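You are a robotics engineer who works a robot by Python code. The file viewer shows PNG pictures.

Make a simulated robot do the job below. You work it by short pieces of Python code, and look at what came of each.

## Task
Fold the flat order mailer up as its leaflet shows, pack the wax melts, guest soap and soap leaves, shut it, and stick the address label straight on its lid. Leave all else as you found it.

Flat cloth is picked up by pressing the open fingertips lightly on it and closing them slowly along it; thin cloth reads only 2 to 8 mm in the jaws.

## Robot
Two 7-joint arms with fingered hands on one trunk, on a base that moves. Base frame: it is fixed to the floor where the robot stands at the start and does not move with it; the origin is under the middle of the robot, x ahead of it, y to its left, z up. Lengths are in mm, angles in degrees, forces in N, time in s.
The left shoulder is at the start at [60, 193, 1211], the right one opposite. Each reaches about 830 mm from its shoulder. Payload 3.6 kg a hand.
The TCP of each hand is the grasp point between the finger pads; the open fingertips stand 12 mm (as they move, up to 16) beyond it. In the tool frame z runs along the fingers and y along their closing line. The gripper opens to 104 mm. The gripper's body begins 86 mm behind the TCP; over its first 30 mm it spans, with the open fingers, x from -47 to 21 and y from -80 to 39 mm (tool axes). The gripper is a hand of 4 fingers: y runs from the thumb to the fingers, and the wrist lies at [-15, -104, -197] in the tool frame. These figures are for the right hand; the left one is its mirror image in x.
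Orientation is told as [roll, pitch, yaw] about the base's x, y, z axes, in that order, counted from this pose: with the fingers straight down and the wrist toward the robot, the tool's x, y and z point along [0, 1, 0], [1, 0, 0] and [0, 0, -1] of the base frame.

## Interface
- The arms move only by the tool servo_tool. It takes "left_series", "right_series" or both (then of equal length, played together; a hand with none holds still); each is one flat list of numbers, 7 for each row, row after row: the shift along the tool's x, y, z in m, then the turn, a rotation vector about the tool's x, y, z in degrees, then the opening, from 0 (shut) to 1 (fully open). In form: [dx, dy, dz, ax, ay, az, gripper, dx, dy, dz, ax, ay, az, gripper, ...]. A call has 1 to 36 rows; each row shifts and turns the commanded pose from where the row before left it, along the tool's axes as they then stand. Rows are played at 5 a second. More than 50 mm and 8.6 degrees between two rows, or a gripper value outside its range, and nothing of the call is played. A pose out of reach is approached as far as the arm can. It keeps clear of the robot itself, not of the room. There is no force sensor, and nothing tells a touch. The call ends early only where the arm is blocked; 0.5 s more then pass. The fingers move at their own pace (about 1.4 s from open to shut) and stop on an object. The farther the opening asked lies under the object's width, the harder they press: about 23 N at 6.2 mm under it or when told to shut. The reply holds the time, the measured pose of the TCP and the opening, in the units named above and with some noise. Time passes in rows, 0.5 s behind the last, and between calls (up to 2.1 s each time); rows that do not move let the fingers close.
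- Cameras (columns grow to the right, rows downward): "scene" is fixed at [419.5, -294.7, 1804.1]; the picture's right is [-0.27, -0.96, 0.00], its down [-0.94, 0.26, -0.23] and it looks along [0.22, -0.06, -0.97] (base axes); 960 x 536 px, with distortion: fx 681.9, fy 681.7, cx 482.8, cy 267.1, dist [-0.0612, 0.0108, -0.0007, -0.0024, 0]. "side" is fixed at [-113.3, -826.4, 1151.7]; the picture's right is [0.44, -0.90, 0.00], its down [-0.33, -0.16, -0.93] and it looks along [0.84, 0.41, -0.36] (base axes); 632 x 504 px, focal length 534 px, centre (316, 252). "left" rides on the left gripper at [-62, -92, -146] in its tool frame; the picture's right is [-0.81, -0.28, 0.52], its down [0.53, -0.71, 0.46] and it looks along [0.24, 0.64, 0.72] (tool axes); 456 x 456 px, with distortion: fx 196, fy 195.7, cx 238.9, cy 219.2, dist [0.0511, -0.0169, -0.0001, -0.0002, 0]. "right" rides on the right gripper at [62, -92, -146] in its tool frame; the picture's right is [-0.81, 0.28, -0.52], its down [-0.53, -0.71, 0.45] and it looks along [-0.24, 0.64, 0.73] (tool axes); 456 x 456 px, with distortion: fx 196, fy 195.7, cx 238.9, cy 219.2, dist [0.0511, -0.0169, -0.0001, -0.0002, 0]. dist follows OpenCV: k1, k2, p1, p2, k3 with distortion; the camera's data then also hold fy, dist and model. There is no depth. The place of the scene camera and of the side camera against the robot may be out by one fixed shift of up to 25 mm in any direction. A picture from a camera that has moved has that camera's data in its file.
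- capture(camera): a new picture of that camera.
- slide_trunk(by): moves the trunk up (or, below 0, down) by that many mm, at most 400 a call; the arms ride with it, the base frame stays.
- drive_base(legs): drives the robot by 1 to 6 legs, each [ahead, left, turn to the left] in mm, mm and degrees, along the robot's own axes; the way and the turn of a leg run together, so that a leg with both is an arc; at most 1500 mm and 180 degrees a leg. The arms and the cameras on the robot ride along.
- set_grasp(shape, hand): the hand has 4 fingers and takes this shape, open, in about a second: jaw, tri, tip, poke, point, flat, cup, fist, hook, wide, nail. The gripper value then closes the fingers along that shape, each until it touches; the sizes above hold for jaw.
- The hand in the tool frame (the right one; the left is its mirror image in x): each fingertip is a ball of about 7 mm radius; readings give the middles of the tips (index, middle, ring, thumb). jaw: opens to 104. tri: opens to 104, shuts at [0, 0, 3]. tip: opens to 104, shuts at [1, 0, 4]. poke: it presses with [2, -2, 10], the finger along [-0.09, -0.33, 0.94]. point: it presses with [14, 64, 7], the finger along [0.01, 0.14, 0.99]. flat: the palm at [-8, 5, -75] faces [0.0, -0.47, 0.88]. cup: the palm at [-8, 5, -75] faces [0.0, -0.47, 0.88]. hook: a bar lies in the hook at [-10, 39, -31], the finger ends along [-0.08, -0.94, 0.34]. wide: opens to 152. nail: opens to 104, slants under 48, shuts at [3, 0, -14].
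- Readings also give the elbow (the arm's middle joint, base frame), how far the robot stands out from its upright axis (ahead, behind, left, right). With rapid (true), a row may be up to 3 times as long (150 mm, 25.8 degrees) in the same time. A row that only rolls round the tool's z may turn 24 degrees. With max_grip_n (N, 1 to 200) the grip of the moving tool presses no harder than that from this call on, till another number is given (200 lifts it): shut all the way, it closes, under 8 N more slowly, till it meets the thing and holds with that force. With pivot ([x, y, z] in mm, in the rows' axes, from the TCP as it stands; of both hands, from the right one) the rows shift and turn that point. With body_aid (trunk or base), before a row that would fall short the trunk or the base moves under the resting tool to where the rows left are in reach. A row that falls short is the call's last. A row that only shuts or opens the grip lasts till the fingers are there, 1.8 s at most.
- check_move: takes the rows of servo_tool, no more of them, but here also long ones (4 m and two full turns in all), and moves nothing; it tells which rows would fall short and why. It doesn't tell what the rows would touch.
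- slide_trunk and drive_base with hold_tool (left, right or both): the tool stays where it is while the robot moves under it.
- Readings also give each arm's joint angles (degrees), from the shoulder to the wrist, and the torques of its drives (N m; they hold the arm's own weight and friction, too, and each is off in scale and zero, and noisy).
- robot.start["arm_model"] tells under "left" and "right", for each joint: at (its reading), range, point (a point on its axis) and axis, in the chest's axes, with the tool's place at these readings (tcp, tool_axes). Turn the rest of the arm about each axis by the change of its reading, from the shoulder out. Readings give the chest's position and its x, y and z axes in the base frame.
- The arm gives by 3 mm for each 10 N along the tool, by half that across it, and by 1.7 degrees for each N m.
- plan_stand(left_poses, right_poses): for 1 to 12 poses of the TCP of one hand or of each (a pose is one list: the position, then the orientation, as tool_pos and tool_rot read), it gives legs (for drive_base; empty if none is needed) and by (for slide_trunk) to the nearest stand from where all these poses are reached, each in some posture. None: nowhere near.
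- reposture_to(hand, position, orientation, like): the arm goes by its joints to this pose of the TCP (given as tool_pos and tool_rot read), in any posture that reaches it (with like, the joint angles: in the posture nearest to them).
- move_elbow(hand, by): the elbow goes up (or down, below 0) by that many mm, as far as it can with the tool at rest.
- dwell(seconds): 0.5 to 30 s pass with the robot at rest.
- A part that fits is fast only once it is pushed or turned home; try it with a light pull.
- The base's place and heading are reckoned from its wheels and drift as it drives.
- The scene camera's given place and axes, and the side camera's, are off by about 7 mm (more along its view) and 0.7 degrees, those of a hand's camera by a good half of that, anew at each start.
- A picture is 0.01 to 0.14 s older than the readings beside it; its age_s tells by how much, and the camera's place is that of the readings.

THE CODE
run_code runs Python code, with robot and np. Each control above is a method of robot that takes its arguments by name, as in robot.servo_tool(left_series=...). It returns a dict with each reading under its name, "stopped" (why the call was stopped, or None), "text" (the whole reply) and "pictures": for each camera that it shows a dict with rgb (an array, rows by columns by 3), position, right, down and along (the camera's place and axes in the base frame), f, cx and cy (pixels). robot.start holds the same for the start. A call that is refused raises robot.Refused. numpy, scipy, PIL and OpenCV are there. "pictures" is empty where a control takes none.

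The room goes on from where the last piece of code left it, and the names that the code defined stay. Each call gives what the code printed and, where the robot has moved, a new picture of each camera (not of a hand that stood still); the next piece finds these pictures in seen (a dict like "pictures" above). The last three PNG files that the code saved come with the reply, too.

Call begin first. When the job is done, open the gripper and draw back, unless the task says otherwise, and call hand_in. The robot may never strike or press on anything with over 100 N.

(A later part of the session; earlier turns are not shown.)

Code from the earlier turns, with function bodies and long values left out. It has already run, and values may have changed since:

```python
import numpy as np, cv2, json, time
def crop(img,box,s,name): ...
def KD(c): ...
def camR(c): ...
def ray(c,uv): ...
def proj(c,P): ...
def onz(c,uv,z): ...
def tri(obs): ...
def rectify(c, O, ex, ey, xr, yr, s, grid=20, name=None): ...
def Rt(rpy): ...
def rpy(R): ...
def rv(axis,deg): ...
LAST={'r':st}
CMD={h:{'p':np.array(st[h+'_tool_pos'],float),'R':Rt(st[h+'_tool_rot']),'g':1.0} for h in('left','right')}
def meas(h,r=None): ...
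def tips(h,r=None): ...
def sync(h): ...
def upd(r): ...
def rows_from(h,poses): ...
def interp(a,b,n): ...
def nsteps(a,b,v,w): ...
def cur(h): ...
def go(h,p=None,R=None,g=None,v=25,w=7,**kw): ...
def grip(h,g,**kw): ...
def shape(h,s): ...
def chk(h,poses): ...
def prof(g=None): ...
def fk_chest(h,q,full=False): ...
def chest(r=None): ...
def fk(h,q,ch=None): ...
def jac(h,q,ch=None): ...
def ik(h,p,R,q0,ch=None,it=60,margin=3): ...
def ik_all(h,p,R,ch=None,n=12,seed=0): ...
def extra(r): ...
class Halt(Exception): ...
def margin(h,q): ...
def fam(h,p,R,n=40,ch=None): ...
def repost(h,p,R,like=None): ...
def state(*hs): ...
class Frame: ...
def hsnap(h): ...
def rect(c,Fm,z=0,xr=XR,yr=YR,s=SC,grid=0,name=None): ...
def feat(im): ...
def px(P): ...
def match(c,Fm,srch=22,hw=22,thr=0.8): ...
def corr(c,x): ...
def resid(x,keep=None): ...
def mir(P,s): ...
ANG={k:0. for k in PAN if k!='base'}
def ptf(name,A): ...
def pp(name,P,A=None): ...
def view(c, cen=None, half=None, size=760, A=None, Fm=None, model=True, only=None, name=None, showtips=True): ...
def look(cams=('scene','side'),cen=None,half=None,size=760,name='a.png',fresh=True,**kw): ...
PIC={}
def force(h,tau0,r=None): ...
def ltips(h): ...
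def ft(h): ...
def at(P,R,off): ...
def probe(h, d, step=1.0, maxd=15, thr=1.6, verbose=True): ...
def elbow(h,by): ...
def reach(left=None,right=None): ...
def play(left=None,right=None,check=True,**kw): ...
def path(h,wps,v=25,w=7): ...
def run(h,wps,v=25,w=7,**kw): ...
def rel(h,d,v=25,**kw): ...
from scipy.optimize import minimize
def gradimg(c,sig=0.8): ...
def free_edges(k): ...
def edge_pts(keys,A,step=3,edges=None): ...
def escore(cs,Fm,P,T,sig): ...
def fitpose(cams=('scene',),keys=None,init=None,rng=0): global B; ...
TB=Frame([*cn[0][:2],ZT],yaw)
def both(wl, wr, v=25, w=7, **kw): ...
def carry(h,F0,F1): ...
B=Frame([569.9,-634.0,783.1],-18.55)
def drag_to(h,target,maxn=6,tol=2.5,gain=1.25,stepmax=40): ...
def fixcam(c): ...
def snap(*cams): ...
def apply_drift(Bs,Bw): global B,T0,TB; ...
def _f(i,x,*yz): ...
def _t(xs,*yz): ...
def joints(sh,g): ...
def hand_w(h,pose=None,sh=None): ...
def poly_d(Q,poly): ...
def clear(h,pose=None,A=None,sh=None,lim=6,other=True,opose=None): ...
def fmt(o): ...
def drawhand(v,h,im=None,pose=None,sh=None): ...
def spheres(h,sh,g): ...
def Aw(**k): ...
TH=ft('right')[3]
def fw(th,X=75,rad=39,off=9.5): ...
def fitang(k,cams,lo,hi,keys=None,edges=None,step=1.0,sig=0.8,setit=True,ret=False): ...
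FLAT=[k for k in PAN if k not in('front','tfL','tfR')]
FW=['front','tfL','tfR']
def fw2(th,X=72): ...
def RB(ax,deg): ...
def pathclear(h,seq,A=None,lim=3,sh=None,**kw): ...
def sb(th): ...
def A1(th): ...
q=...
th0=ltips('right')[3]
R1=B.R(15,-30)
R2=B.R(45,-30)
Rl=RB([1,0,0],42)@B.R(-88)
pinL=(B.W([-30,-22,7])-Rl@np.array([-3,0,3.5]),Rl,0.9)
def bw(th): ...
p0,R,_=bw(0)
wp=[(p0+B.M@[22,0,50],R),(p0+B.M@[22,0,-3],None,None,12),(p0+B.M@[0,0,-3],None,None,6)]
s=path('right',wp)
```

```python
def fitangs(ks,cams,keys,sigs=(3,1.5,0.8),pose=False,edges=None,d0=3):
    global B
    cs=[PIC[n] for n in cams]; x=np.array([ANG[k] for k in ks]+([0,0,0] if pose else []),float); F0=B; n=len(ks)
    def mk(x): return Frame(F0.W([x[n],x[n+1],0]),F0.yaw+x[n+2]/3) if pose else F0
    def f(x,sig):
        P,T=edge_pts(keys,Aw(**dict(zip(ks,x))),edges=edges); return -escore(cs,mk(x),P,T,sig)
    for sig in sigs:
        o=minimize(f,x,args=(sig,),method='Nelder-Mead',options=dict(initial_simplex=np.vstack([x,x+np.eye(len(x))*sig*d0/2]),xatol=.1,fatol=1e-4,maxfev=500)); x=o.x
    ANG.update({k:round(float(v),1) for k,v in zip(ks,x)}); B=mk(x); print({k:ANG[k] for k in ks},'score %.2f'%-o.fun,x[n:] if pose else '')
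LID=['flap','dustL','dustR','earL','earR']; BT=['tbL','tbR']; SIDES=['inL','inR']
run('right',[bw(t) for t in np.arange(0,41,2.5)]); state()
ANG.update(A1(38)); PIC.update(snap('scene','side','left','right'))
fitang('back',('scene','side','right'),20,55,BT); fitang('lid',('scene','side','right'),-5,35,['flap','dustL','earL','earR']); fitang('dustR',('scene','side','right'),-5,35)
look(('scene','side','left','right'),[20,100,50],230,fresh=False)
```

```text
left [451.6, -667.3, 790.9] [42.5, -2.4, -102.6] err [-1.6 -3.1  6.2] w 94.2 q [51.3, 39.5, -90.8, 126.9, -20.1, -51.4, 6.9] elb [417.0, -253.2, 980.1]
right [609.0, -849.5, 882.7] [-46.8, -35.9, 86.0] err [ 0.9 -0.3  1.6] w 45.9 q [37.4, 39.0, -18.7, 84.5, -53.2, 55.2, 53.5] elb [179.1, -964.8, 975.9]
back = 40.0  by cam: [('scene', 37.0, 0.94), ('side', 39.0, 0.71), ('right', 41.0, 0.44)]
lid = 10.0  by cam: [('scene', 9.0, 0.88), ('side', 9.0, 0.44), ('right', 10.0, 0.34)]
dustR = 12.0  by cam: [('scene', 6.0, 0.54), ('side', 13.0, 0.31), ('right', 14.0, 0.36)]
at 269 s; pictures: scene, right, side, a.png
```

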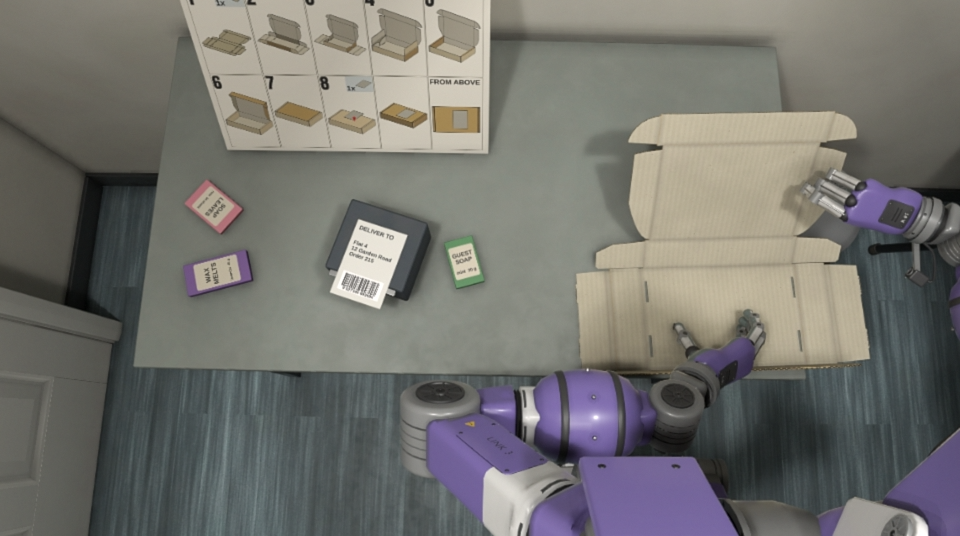

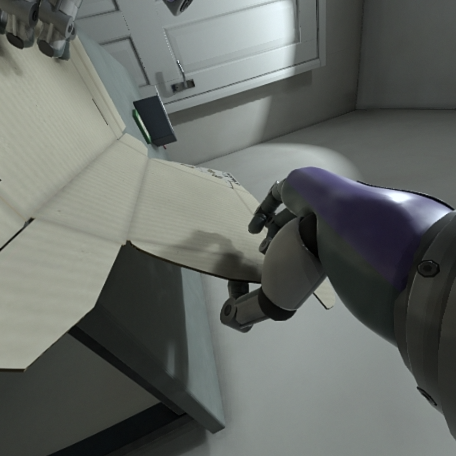

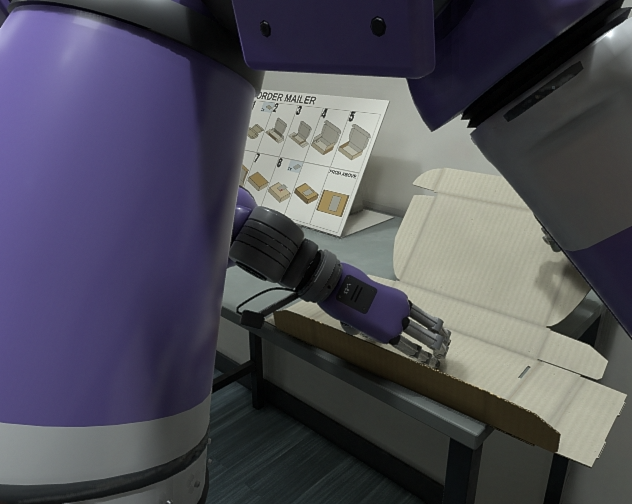

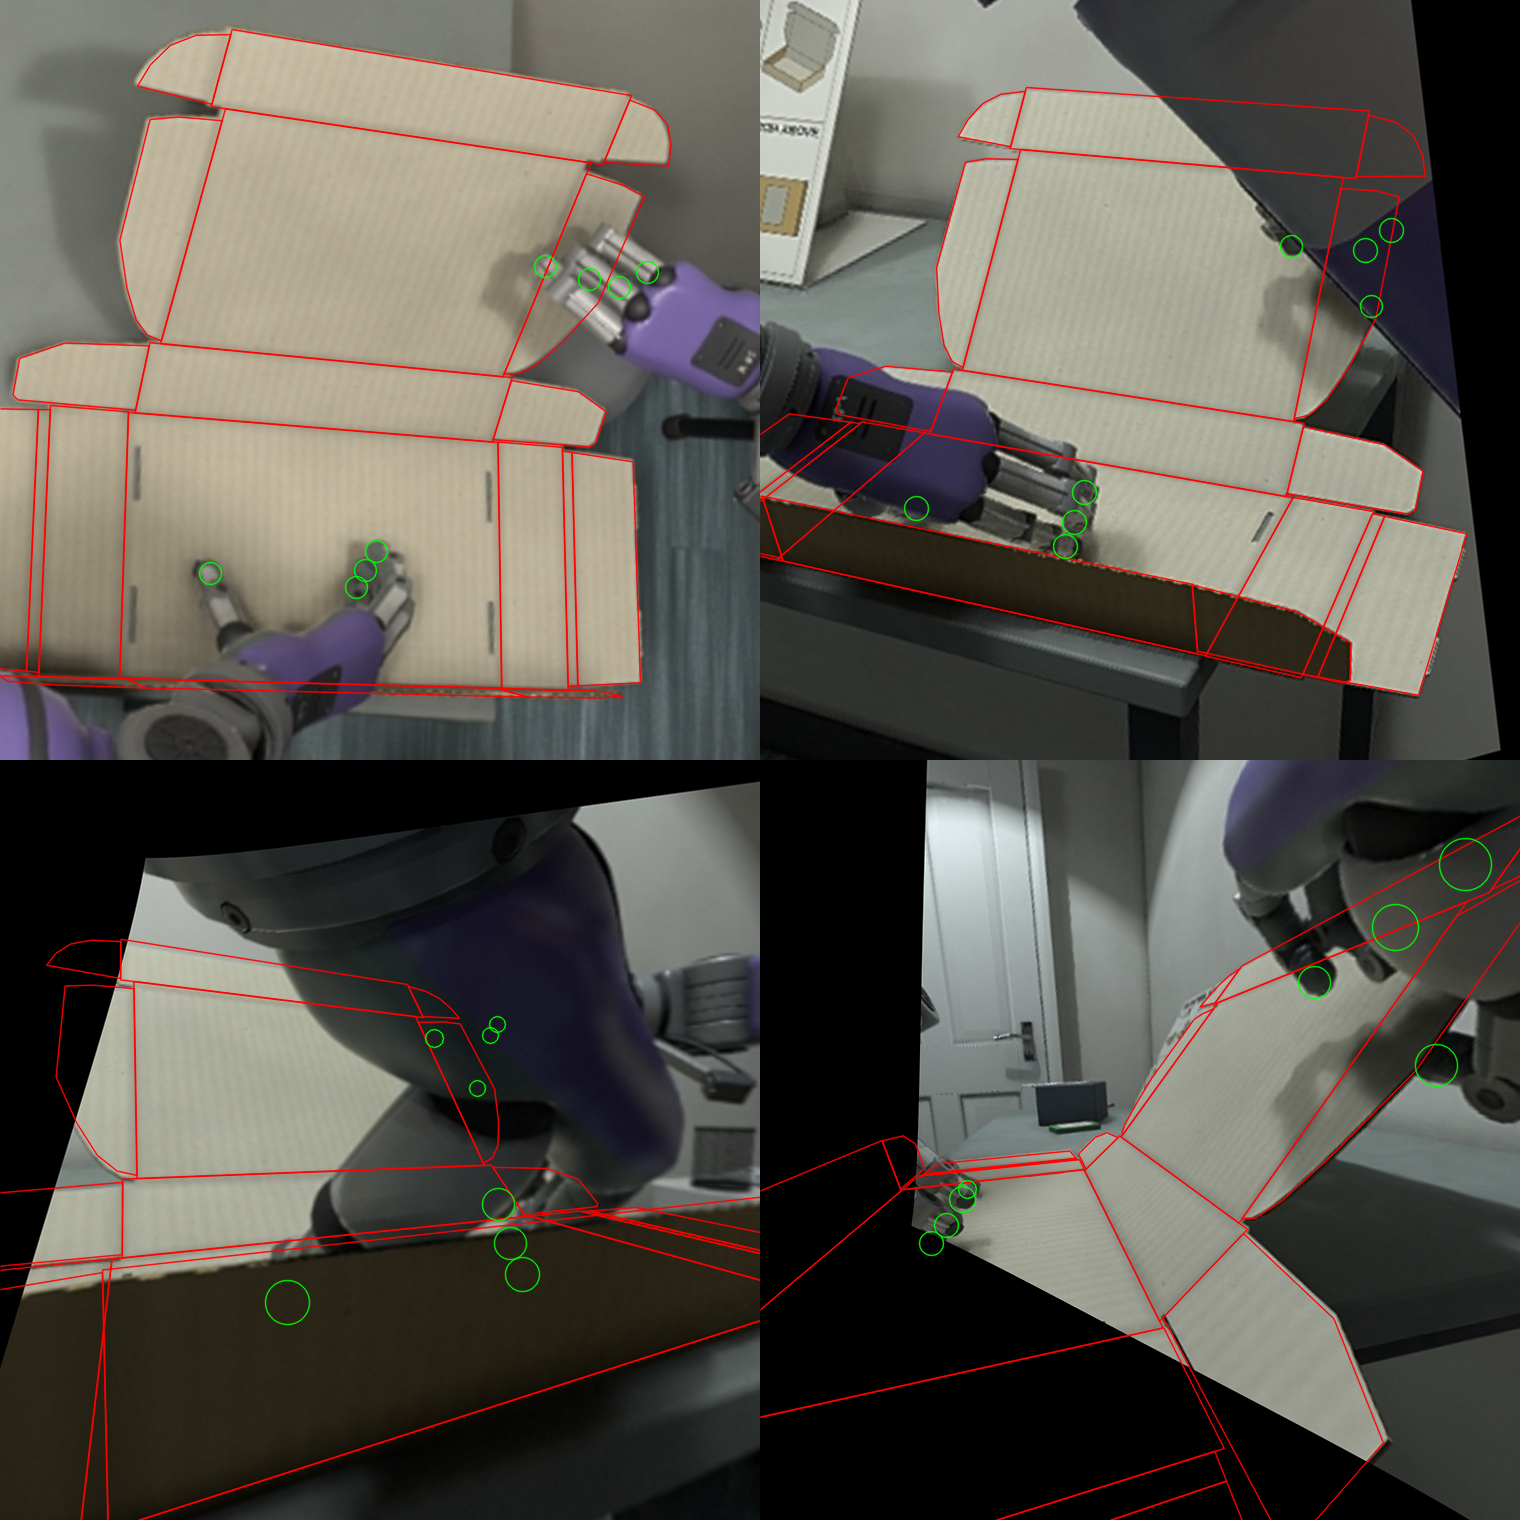

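```python
run('right',[bw(t) for t in np.arange(42.5,95.1,2.5)]); state()
ANG.update(A1(95)); PIC.update(snap('scene','side','left','right'))
fitang('back',('scene','side','right'),70,110,BT); fitang('lid',('scene','side','right'),-5,45,['flap','dustL','earL','earR']); fitang('dustR',('scene','side','right'),-5,45)
look(('scene','side','left','right'),[20,50,90],230,fresh=False)
```

```text
left [451.4, -665.5, 789.6] [42.5, -2.5, -102.6] err [-1.8 -1.3  4.9] w 91.3 q [52.4, 39.7, -91.9, 126.9, -20.4, -51.5, 8.1] elb [427.1, -252.7, 984.3]
right [479.1, -813.9, 904.1] [-91.0, -1.4, 109.4] err [1.  1.6 2. ] w 45.8 q [5.3, 34.0, 3.2, 105.2, -53.0, 66.7, -5.0] elb [49.7, -910.4, 958.7]
back = 106.0  by cam: [('scene', 106.0, 0.42), ('side', 104.0, 0.11), ('right', 105.0, 0.36)]
lid = 4.0  by cam: [('scene', -5.0, 0.37), ('side', 5.0, 0.36), ('right', 36.0, 0.28)]
dustR = 4.0  by cam: [('scene', 4.0, 0.46), ('side', -5.0, 0.02), ('right', 3.0, 0.21)]
at 273 s; pictures: scene, right, left, side, a.png
```

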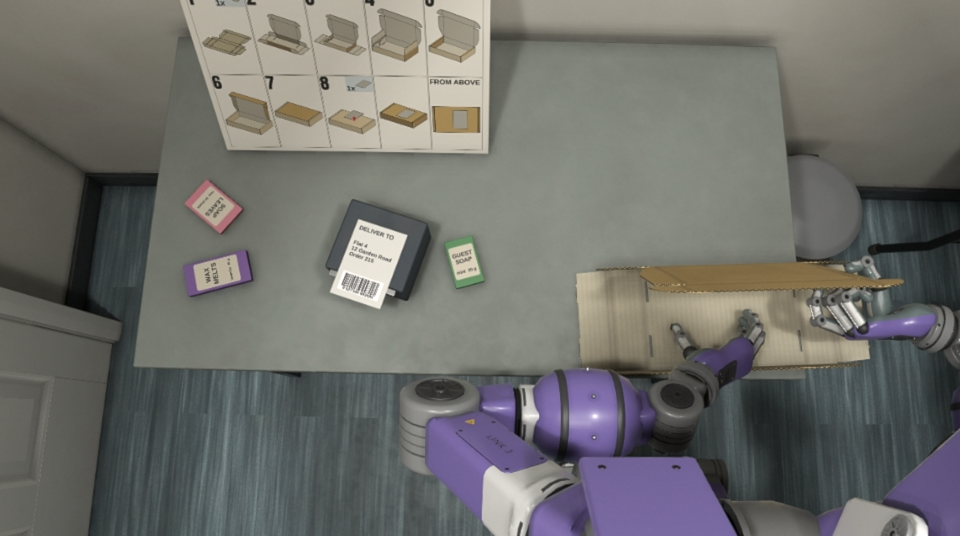

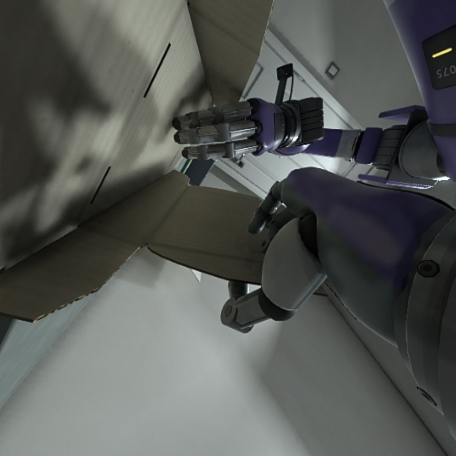

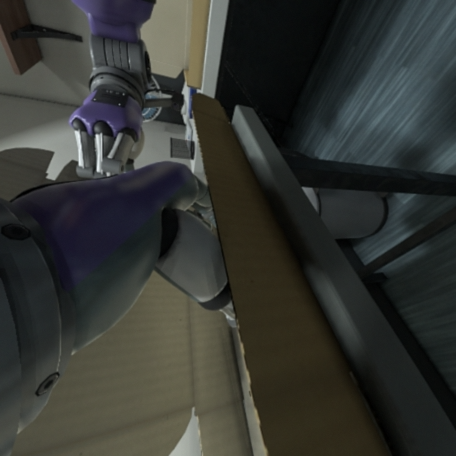

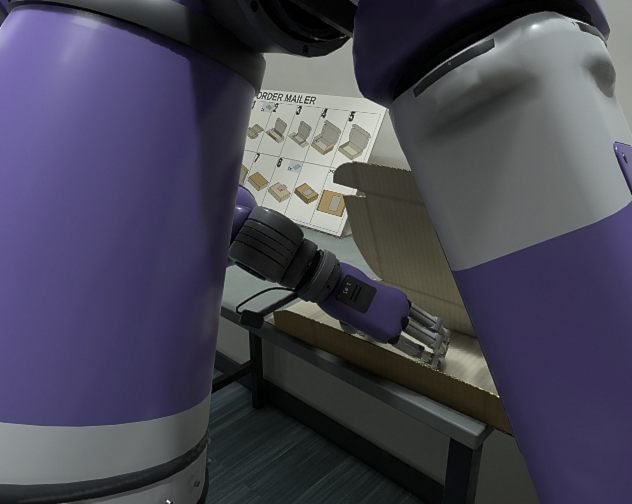

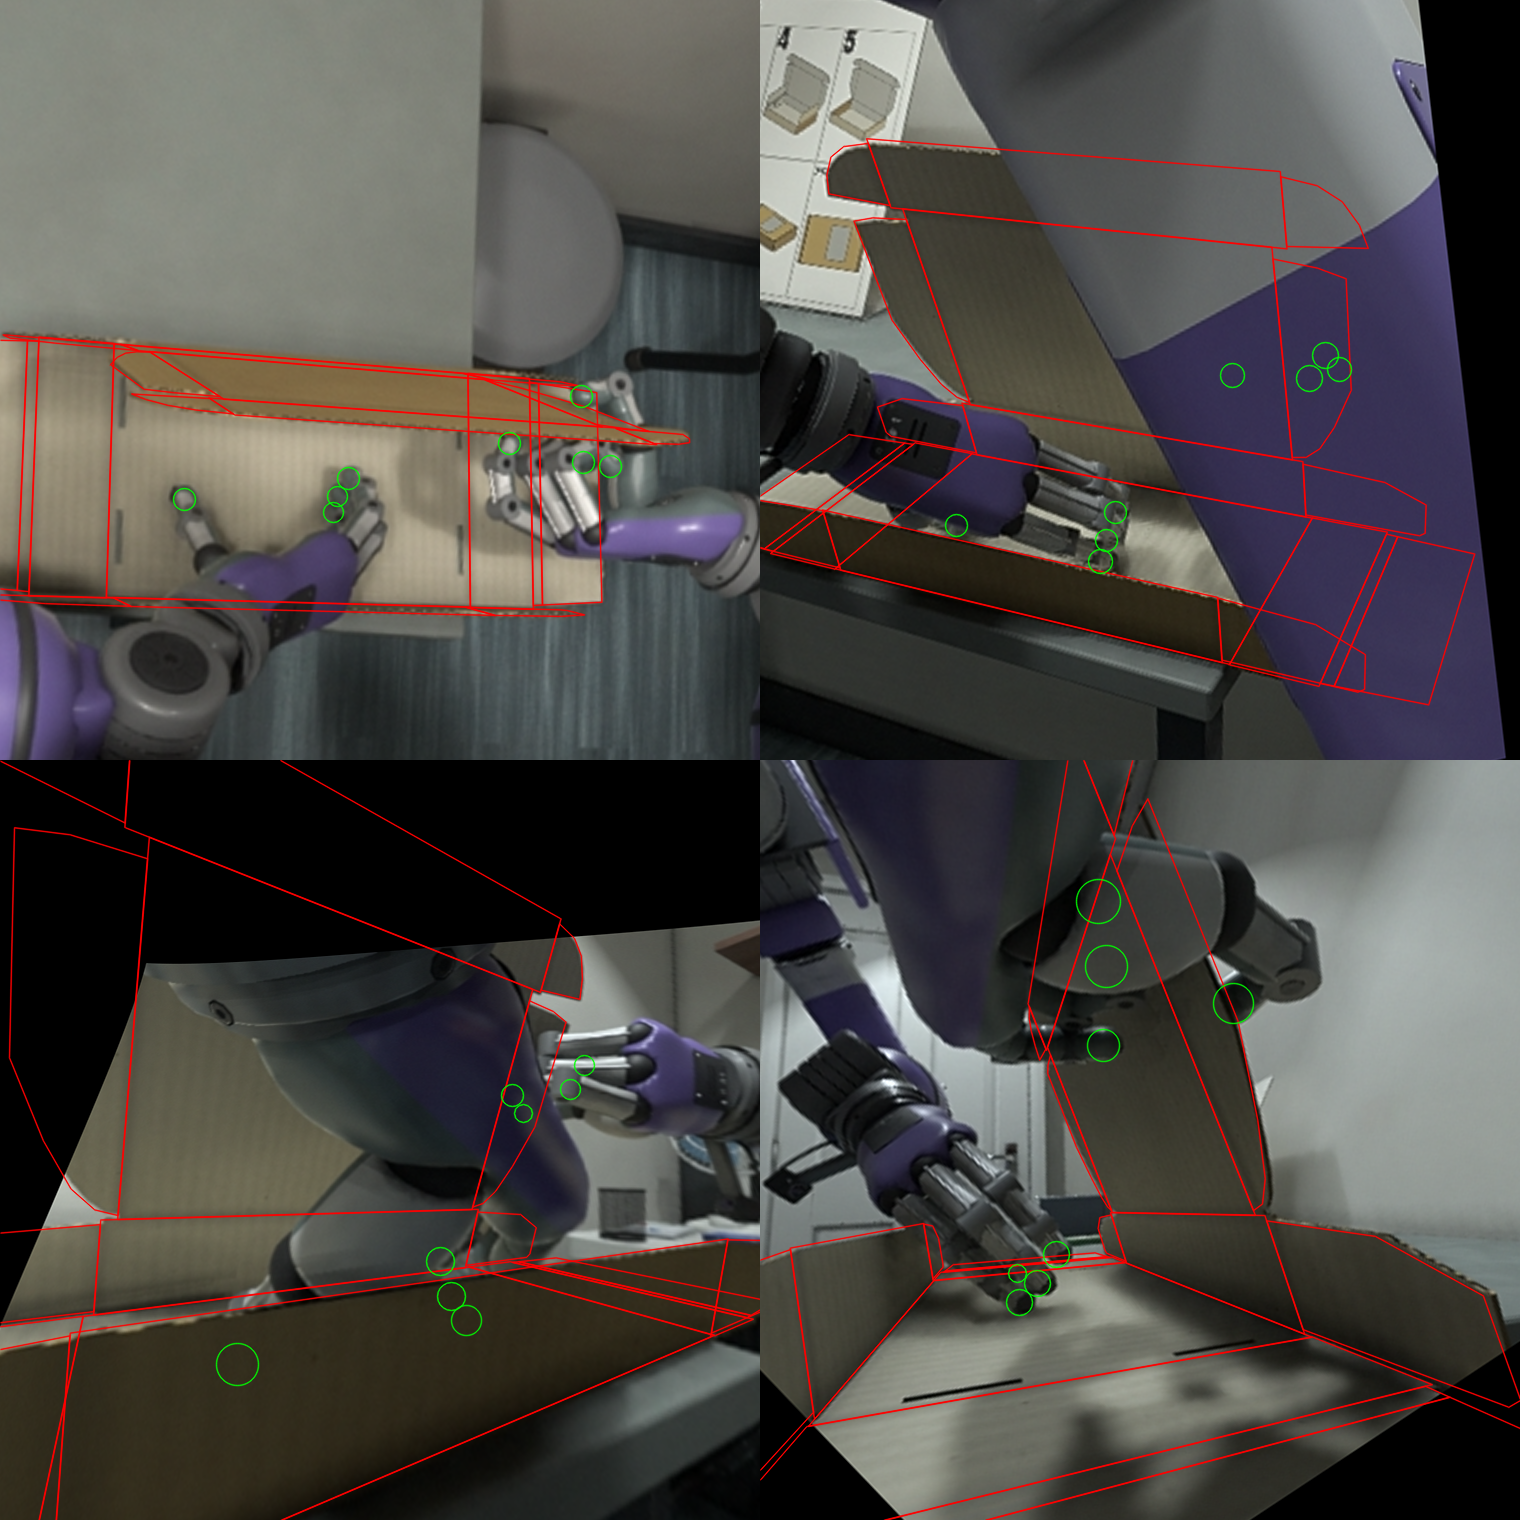

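```python
def A2(th): return Aw(back=th,lid=3,dustR=3)
def bw2(th,rad=201):
    R=RB([1,0,0],np.interp(th,[60,107,145],[50,90,112]))@B.R(np.interp(th,[60,107,145],[80,88,97]),-35)
    return (at(pp('dustR',(141,rad,-9.5),A2(th)),R,TH),R,0.44)
print(bw2(107)[0]-CMD['right']['p'])
for th in(107,120,130,138,145): print(th,fmt(clear('right',bw2(th),A2(th),lim=10)),'|',fmt({k:v for k,v in clear('left',None,A2(th),other=False,lim=10).items() if k[0] not in('base','table')}))
print(reach(right=path('right',[bw2(t) for t in range(108,146,3)])))
fitang('front',('scene','right','side'),70,95,FW)
```

```text
[ 5.3 -0.3  2.3]
107 dustR/thumb.tip:2.6, dustR/thumb.2:4.5, dustR/thumb.1:8.3, dustR/ring.1:8.8 | front/thumb.0:1.4, front/palm:2.5, front/index.0:4.5
120 dustR/thumb.tip:2.6, dustR/thumb.2:4.6, dustR/ring.1:5.1, dustR/ring.2:7.3, dustR/thumb.1:8.6, dustR/middle.1:9.8 | front/thumb.0:1.4, front/palm:2.5, front/index.0:4.5
130 dustR/ring.1:2.2, dustR/thumb.tip:2.6, dustR/ring.2:4.3, dustR/thumb.2:4.6, dustR/middle.1:8.3, dustR/ring.tip:8.5, dustR/thumb.1:8.8, dustR/middle.2:9.5 | front/thumb.0:1.4, front/palm:2.5, front/index.0:4.5, earL/wrist:9.2, flap/wrist:9.5
138 tfR/palm:-4.1, front/index.0:-1.5, tfR/index.0:-0.8, dustR/ring.1:-0.2, dustR/ring.2:1.8, dustR/thumb.tip:2.5, dustR/thumb.2:4.7, dustR/ring.tip:5.7 | flap/wrist:-21.0, earL/wrist:-20.6, flap/flange:-9.0, lid/palm:-4.8, lid/flange:-4.3, earL/flange:-1.9, front/thumb.0:1.4, flap/palm:2.4
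145 tfR/palm:-9.3, front/index.0:-7.3, dustR/ring.1:-2.2, dustR/ring.2:-0.4, tfR/index.0:0.8, dustR/thumb.tip:2.5, dustR/ring.tip:3.2, front/middle.0:3.5 | flap/flange:-36.5, flap/wrist:-27.8, earL/wrist:-27.3, lid/palm:-24.5, lid/flange:-19.2, earL/flange:-16.4, flap/palm:-13.9, dustL/flange:-8.4
[]
front = 79.0  by cam: [('scene', 88.0, 0.35), ('right', 70.0, 0.23), ('side', 79.0, 0.56)]
at 273 s; pictures: scene, side
```

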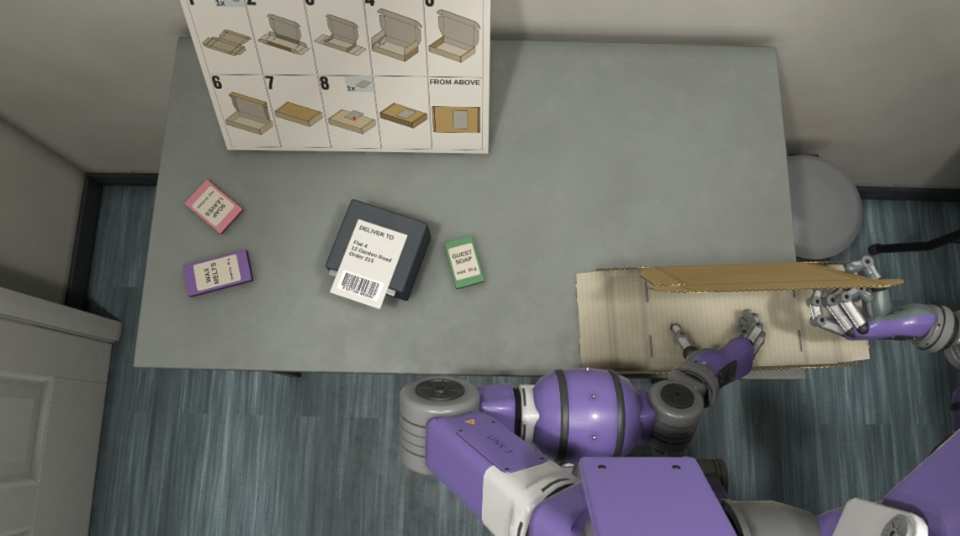

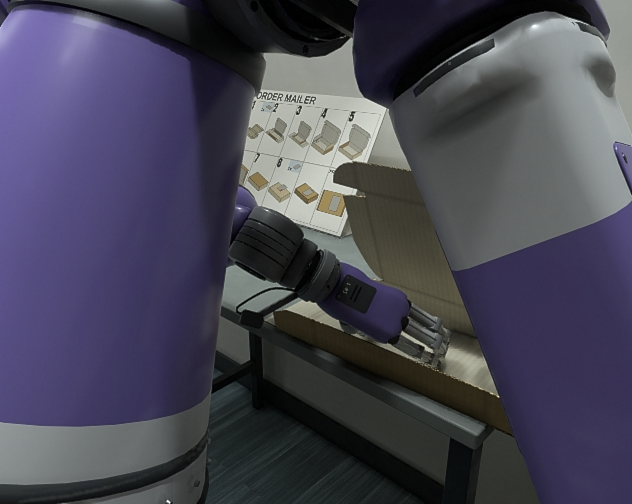

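```python
run('right',[bw2(t) for t in np.arange(109,131.1,2)]); state()
ANG.update(A2(130)); PIC.update(snap('scene','side','left','right'))
fitangs(['back','lid'],('scene','side'),BT+LID); robot.dwell(seconds=4)
look(('scene','side','left','right'),[20,20,70],230,fresh=False,name='a.png')
run('right',[bw2(t) for t in np.arange(128,69,-4)])
PIC.update(snap('scene','side','left','right')); ANG['lid']=0; ANG['dustR']=0
fitang('back',('scene','side','right'),65,110,BT+LID); fitangs(['back','lid','dustR'],('scene','side','right'),BT+LID)
look(('scene','side','left','right'),[20,50,90],230,fresh=False,name='b.png')
```

```text
left [451.9, -665.3, 789.3] [42.5, -2.5, -102.6] err [-1.3 -1.1  4.6] w 92.2 q [52.4, 39.7, -91.9, 126.8, -20.4, -51.5, 8.2] elb [427.1, -252.7, 984.3]
right [441.0, -803.9, 878.1] [-99.6, 11.1, 109.9] err [1.5 1.  0.8] w 45.6 q [-0.7, 30.2, 5.8, 103.5, -55.4, 72.6, -25.6] elb [24.3, -885.8, 957.1]
{'back': 121.3, 'lid': 11.4} score 0.89 
back = 77.0  by cam: [('scene', 77.0, 0.62), ('side', 78.0, 0.26), ('right', 78.0, 0.25)]
{'back': 78.0, 'lid': -1.2, 'dustR': -1.4} score 1.13
at 284 s; pictures: scene, right, side, a.png, b.png
```

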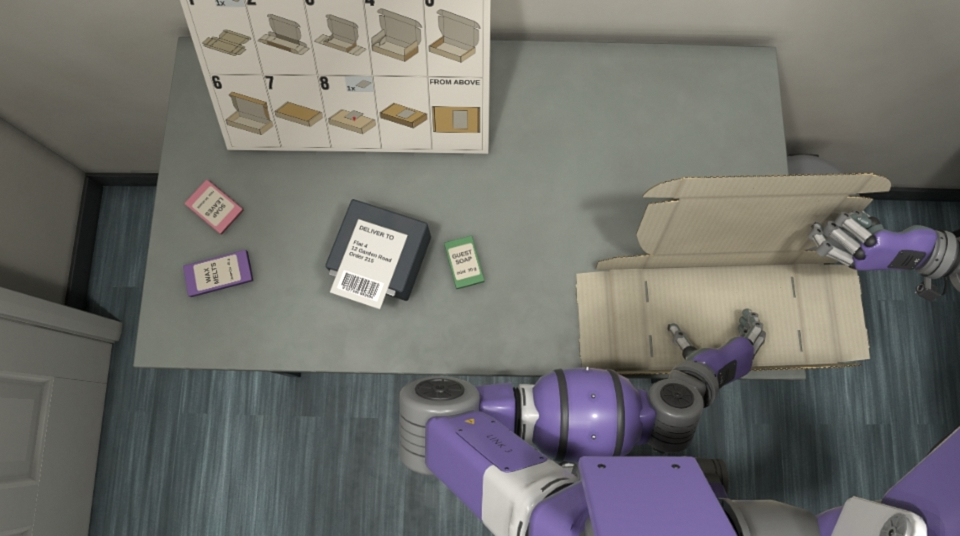

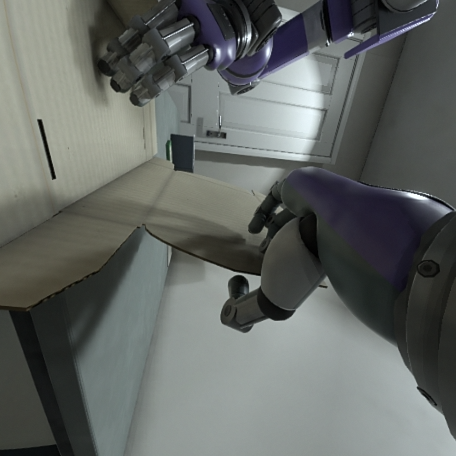

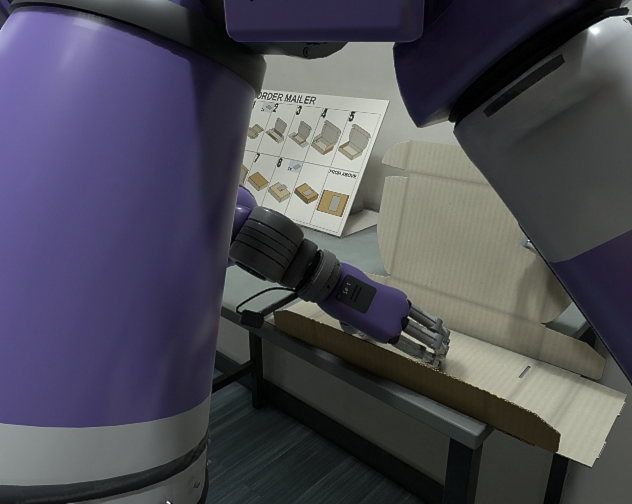

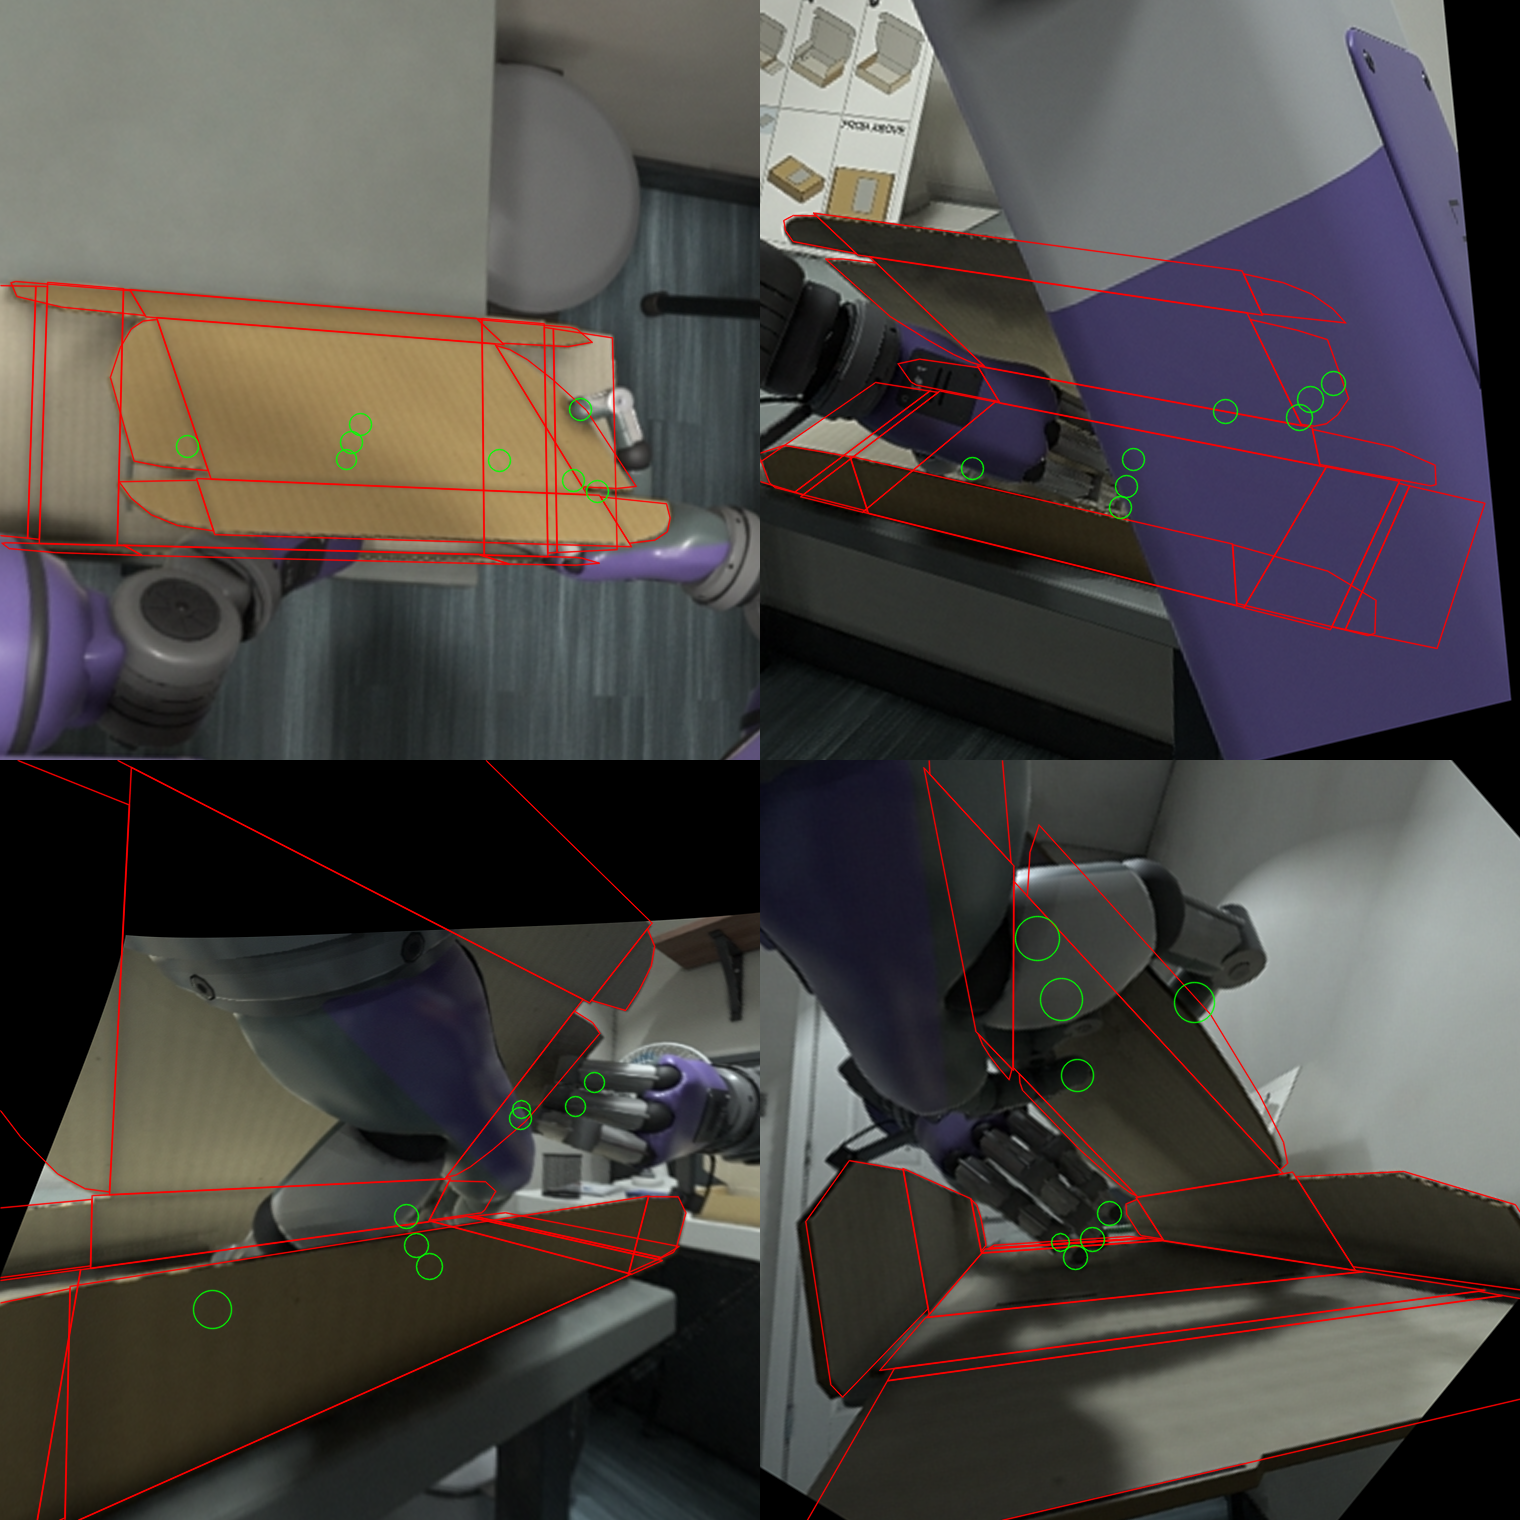

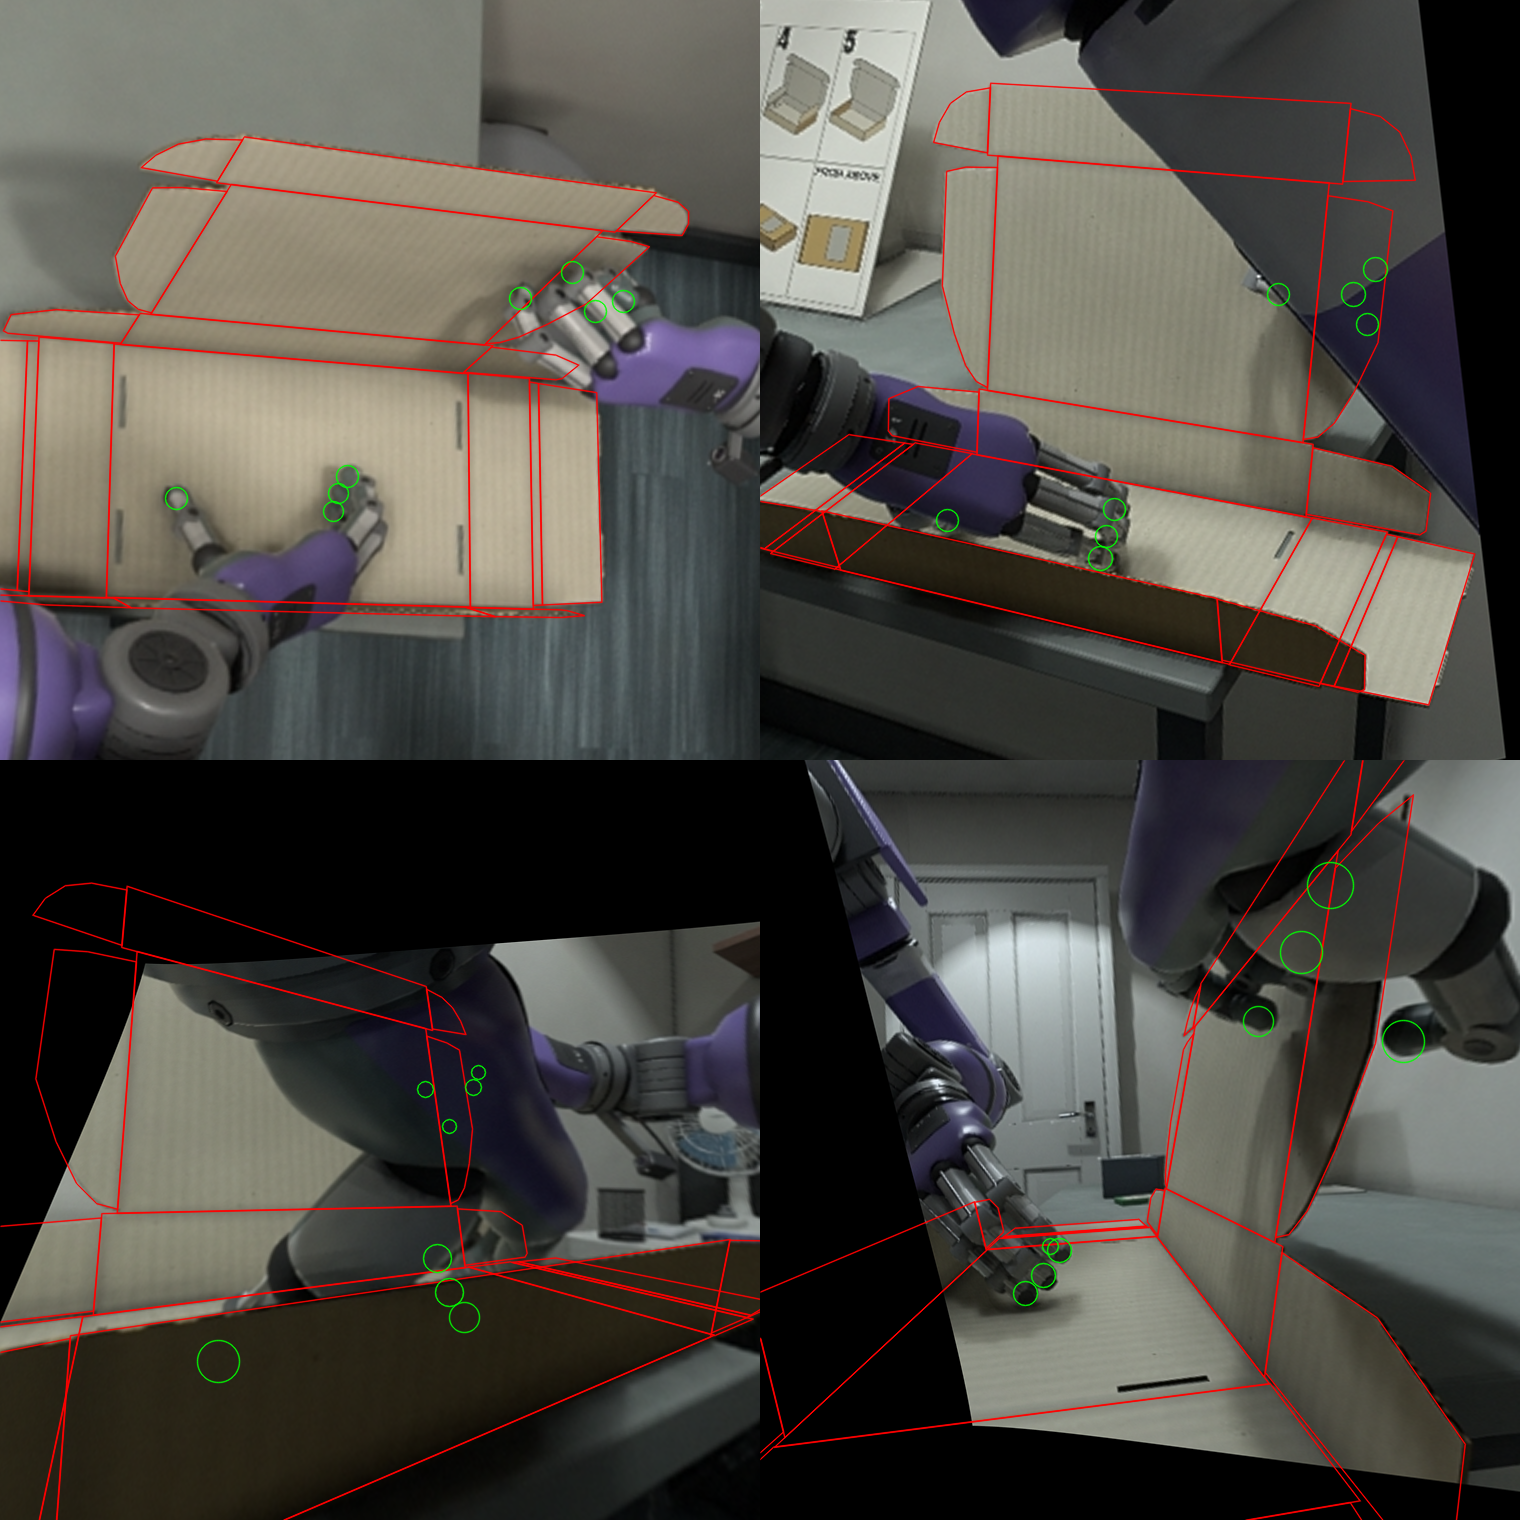

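```python
run('left',[(CMD['left']['p']+B.M@[0,8,22],None,None,6)])
for k in range(3):
    PIC.update(snap('scene','side','right')); print('t',LAST['r']['time_s'])
    fitangs(['back','lid'],('scene','side'),BT+LID,sigs=(1.5,0.8)); fitang('front',('side','scene'),70,95,FW,step=0.5)
    robot.dwell(seconds=12)
```

```text
t 284.8
{'back': 77.5, 'lid': -0.7} score 0.84 
front = 79.5  by cam: [('side', 79.5, 0.84), ('scene', 88.5, 0.31)]
t 284.8
{'back': 77.5, 'lid': -0.7} score 0.84 
front = 79.5  by cam: [('side', 79.5, 0.84), ('scene', 88.5, 0.31)]
t 284.8
{'back': 77.4, 'lid': -0.7} score 0.84 
front = 79.5  by cam: [('side', 79.5, 0.84), ('scene', 88.5, 0.3)]
at 321 s; pictures: scene, left, side
```

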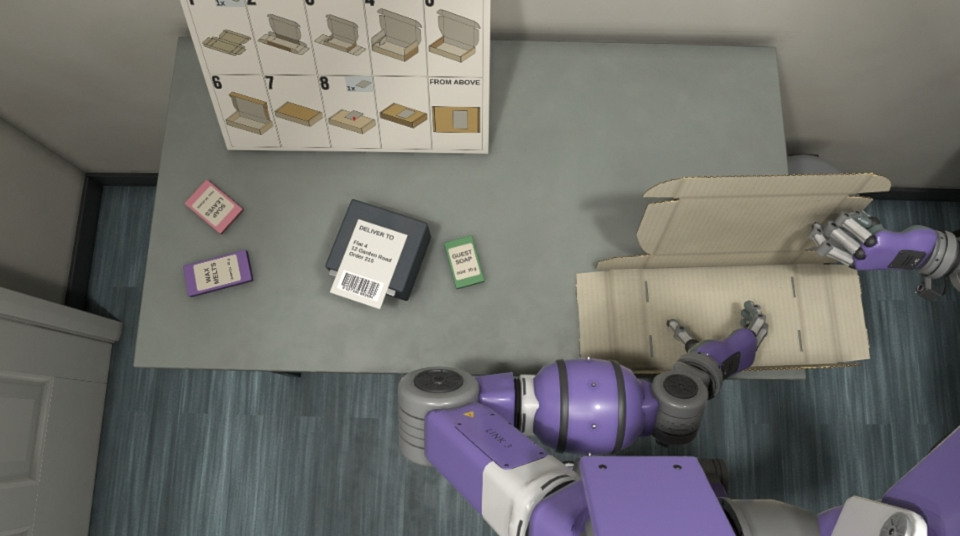

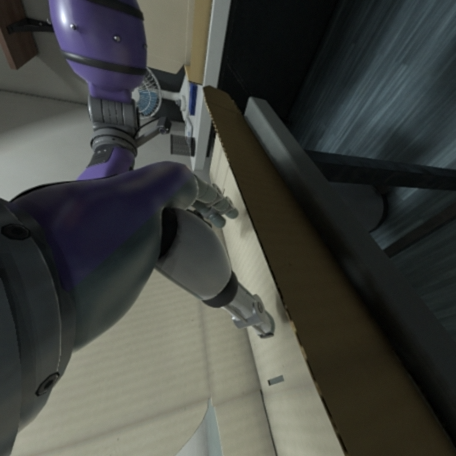

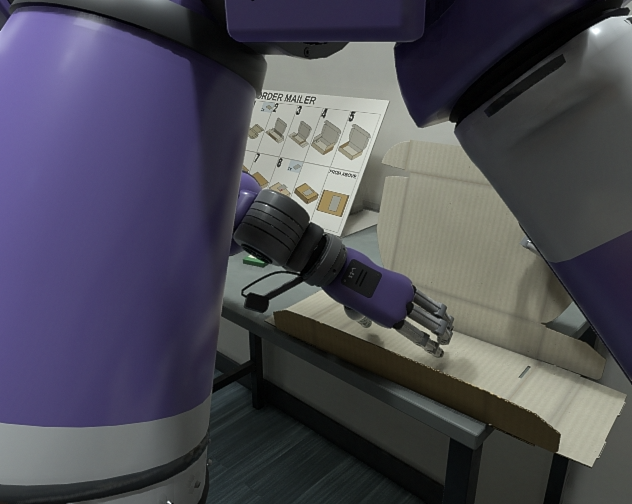

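```python
def dwell(s): upd(robot.dwell(seconds=s))
dwell(0.5); ANG.update(front=79.5,back=77.5,lid=-0.7,dustR=0)
pinL=(B.W([-190,-5,11]),B.R(-42),0.72)
print('pin',fmt(clear('left',pinL,Aw(back=140,front=80),other=False,lim=15)));print('pin',fmt(clear('left',pinL,Aw(back=90,front=140),other=False,lim=15)))
wl=[(B.W([-50,-10,80]),B.R(-80)),(pinL[0]+[0,0,70],pinL[1],0.72),(pinL[0]+[0,0,6],)]
s=path('left',wl); print('L',pathclear('left',s,lim=8),reach(left=s))
PK=np.array([2.6,0.9,3.4])
def bp(th,X=98):
    R=RB([1,0,0],np.interp(th,[70,110,145],[-30,0,8]))@B.R(90,-12)
    return (at(pp('back',(X,78.7+39,-9),Aw(back=th)),R,PK),R,1.0)
for th in(70,78,90,110,125,140): print(th,fmt(clear('right',bp(th),Aw(back=max(th,77.5)),sh='poke',lim=12,opose=pinL)))
w1=[(CMD['right']['p']+B.M@[70,0,0],)]
print(pathclear('right',path('right',w1)))
w2=[(bp(70)[0]+B.M@[130,20,40],bp(70)[1]),(bp(70)[0]+B.M@[0,20,15],),bp(70)]
print(reach(right=path('right',w1+w2+[bp(t) for t in range(75,141,5)])))
```

```text
pin tbL/ring.2:-7.3, tbL/middle.1:-4.2, tbL/ring.1:-3.2, outL/middle.tip:-0.5, strL/middle.tip:-0.4, outL/index.tip:0.1, inL/thumb.tip:0.6, table/middle.tip:1.0
pin outL/middle.tip:-0.5, strL/middle.tip:-0.4, outL/index.tip:0.1, inL/thumb.tip:0.6, table/middle.tip:1.0, table/index.tip:1.6, table/thumb.tip:2.1, inL/middle.tip:3.3
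L outL/middle.tip:5.5, strL/middle.tip:5.6, outL/index.tip:6.1, inL/thumb.tip:6.6, table/middle.tip:7.0, table/index.tip:7.6, inL/middle.tip:7.9 []
70 back/index.tip:5.7, back/index.2:6.7, lid/index.2:7.2, dustR/thumb.1:7.4, lid/index.1:8.5, lid/index.tip:8.8, lid/thumb.1:9.4, dustR/thumb.2:9.5
78 dustR/thumb.1:-0.3, back/index.tip:0.7, back/index.2:1.1, dustR/thumb.2:1.3, lid/index.2:1.4, lid/index.1:1.8, dustR/thumb.0:2.4, lid/thumb.2:2.7
90 back/index.tip:0.7, dustR/thumb.1:1.1, back/index.2:1.4, lid/index.2:1.7, lid/index.1:2.7, dustR/thumb.2:3.0, lid/index.tip:4.0, lid/thumb.1:4.2
110 back/index.tip:0.7, back/index.2:1.9, lid/index.2:2.2, dustR/thumb.1:3.6, lid/index.tip:4.0, lid/index.1:4.3, dustR/thumb.2:5.9, lid/thumb.1:6.1
125 back/index.tip:0.7, back/index.2:3.0, lid/index.2:3.5, lid/index.tip:4.1, lid/index.1:7.6, dustR/thumb.1:9.0, back/index.1:9.5, lid/thumb.1:10.8
140 back/index.tip:0.7, back/index.2:4.1, lid/index.tip:4.2, lid/index.2:4.6, lid/index.1:10.6, back/index.1:11.6, dustR/index.tip:11.8

[]
at 321 s; pictures: scene, side
```

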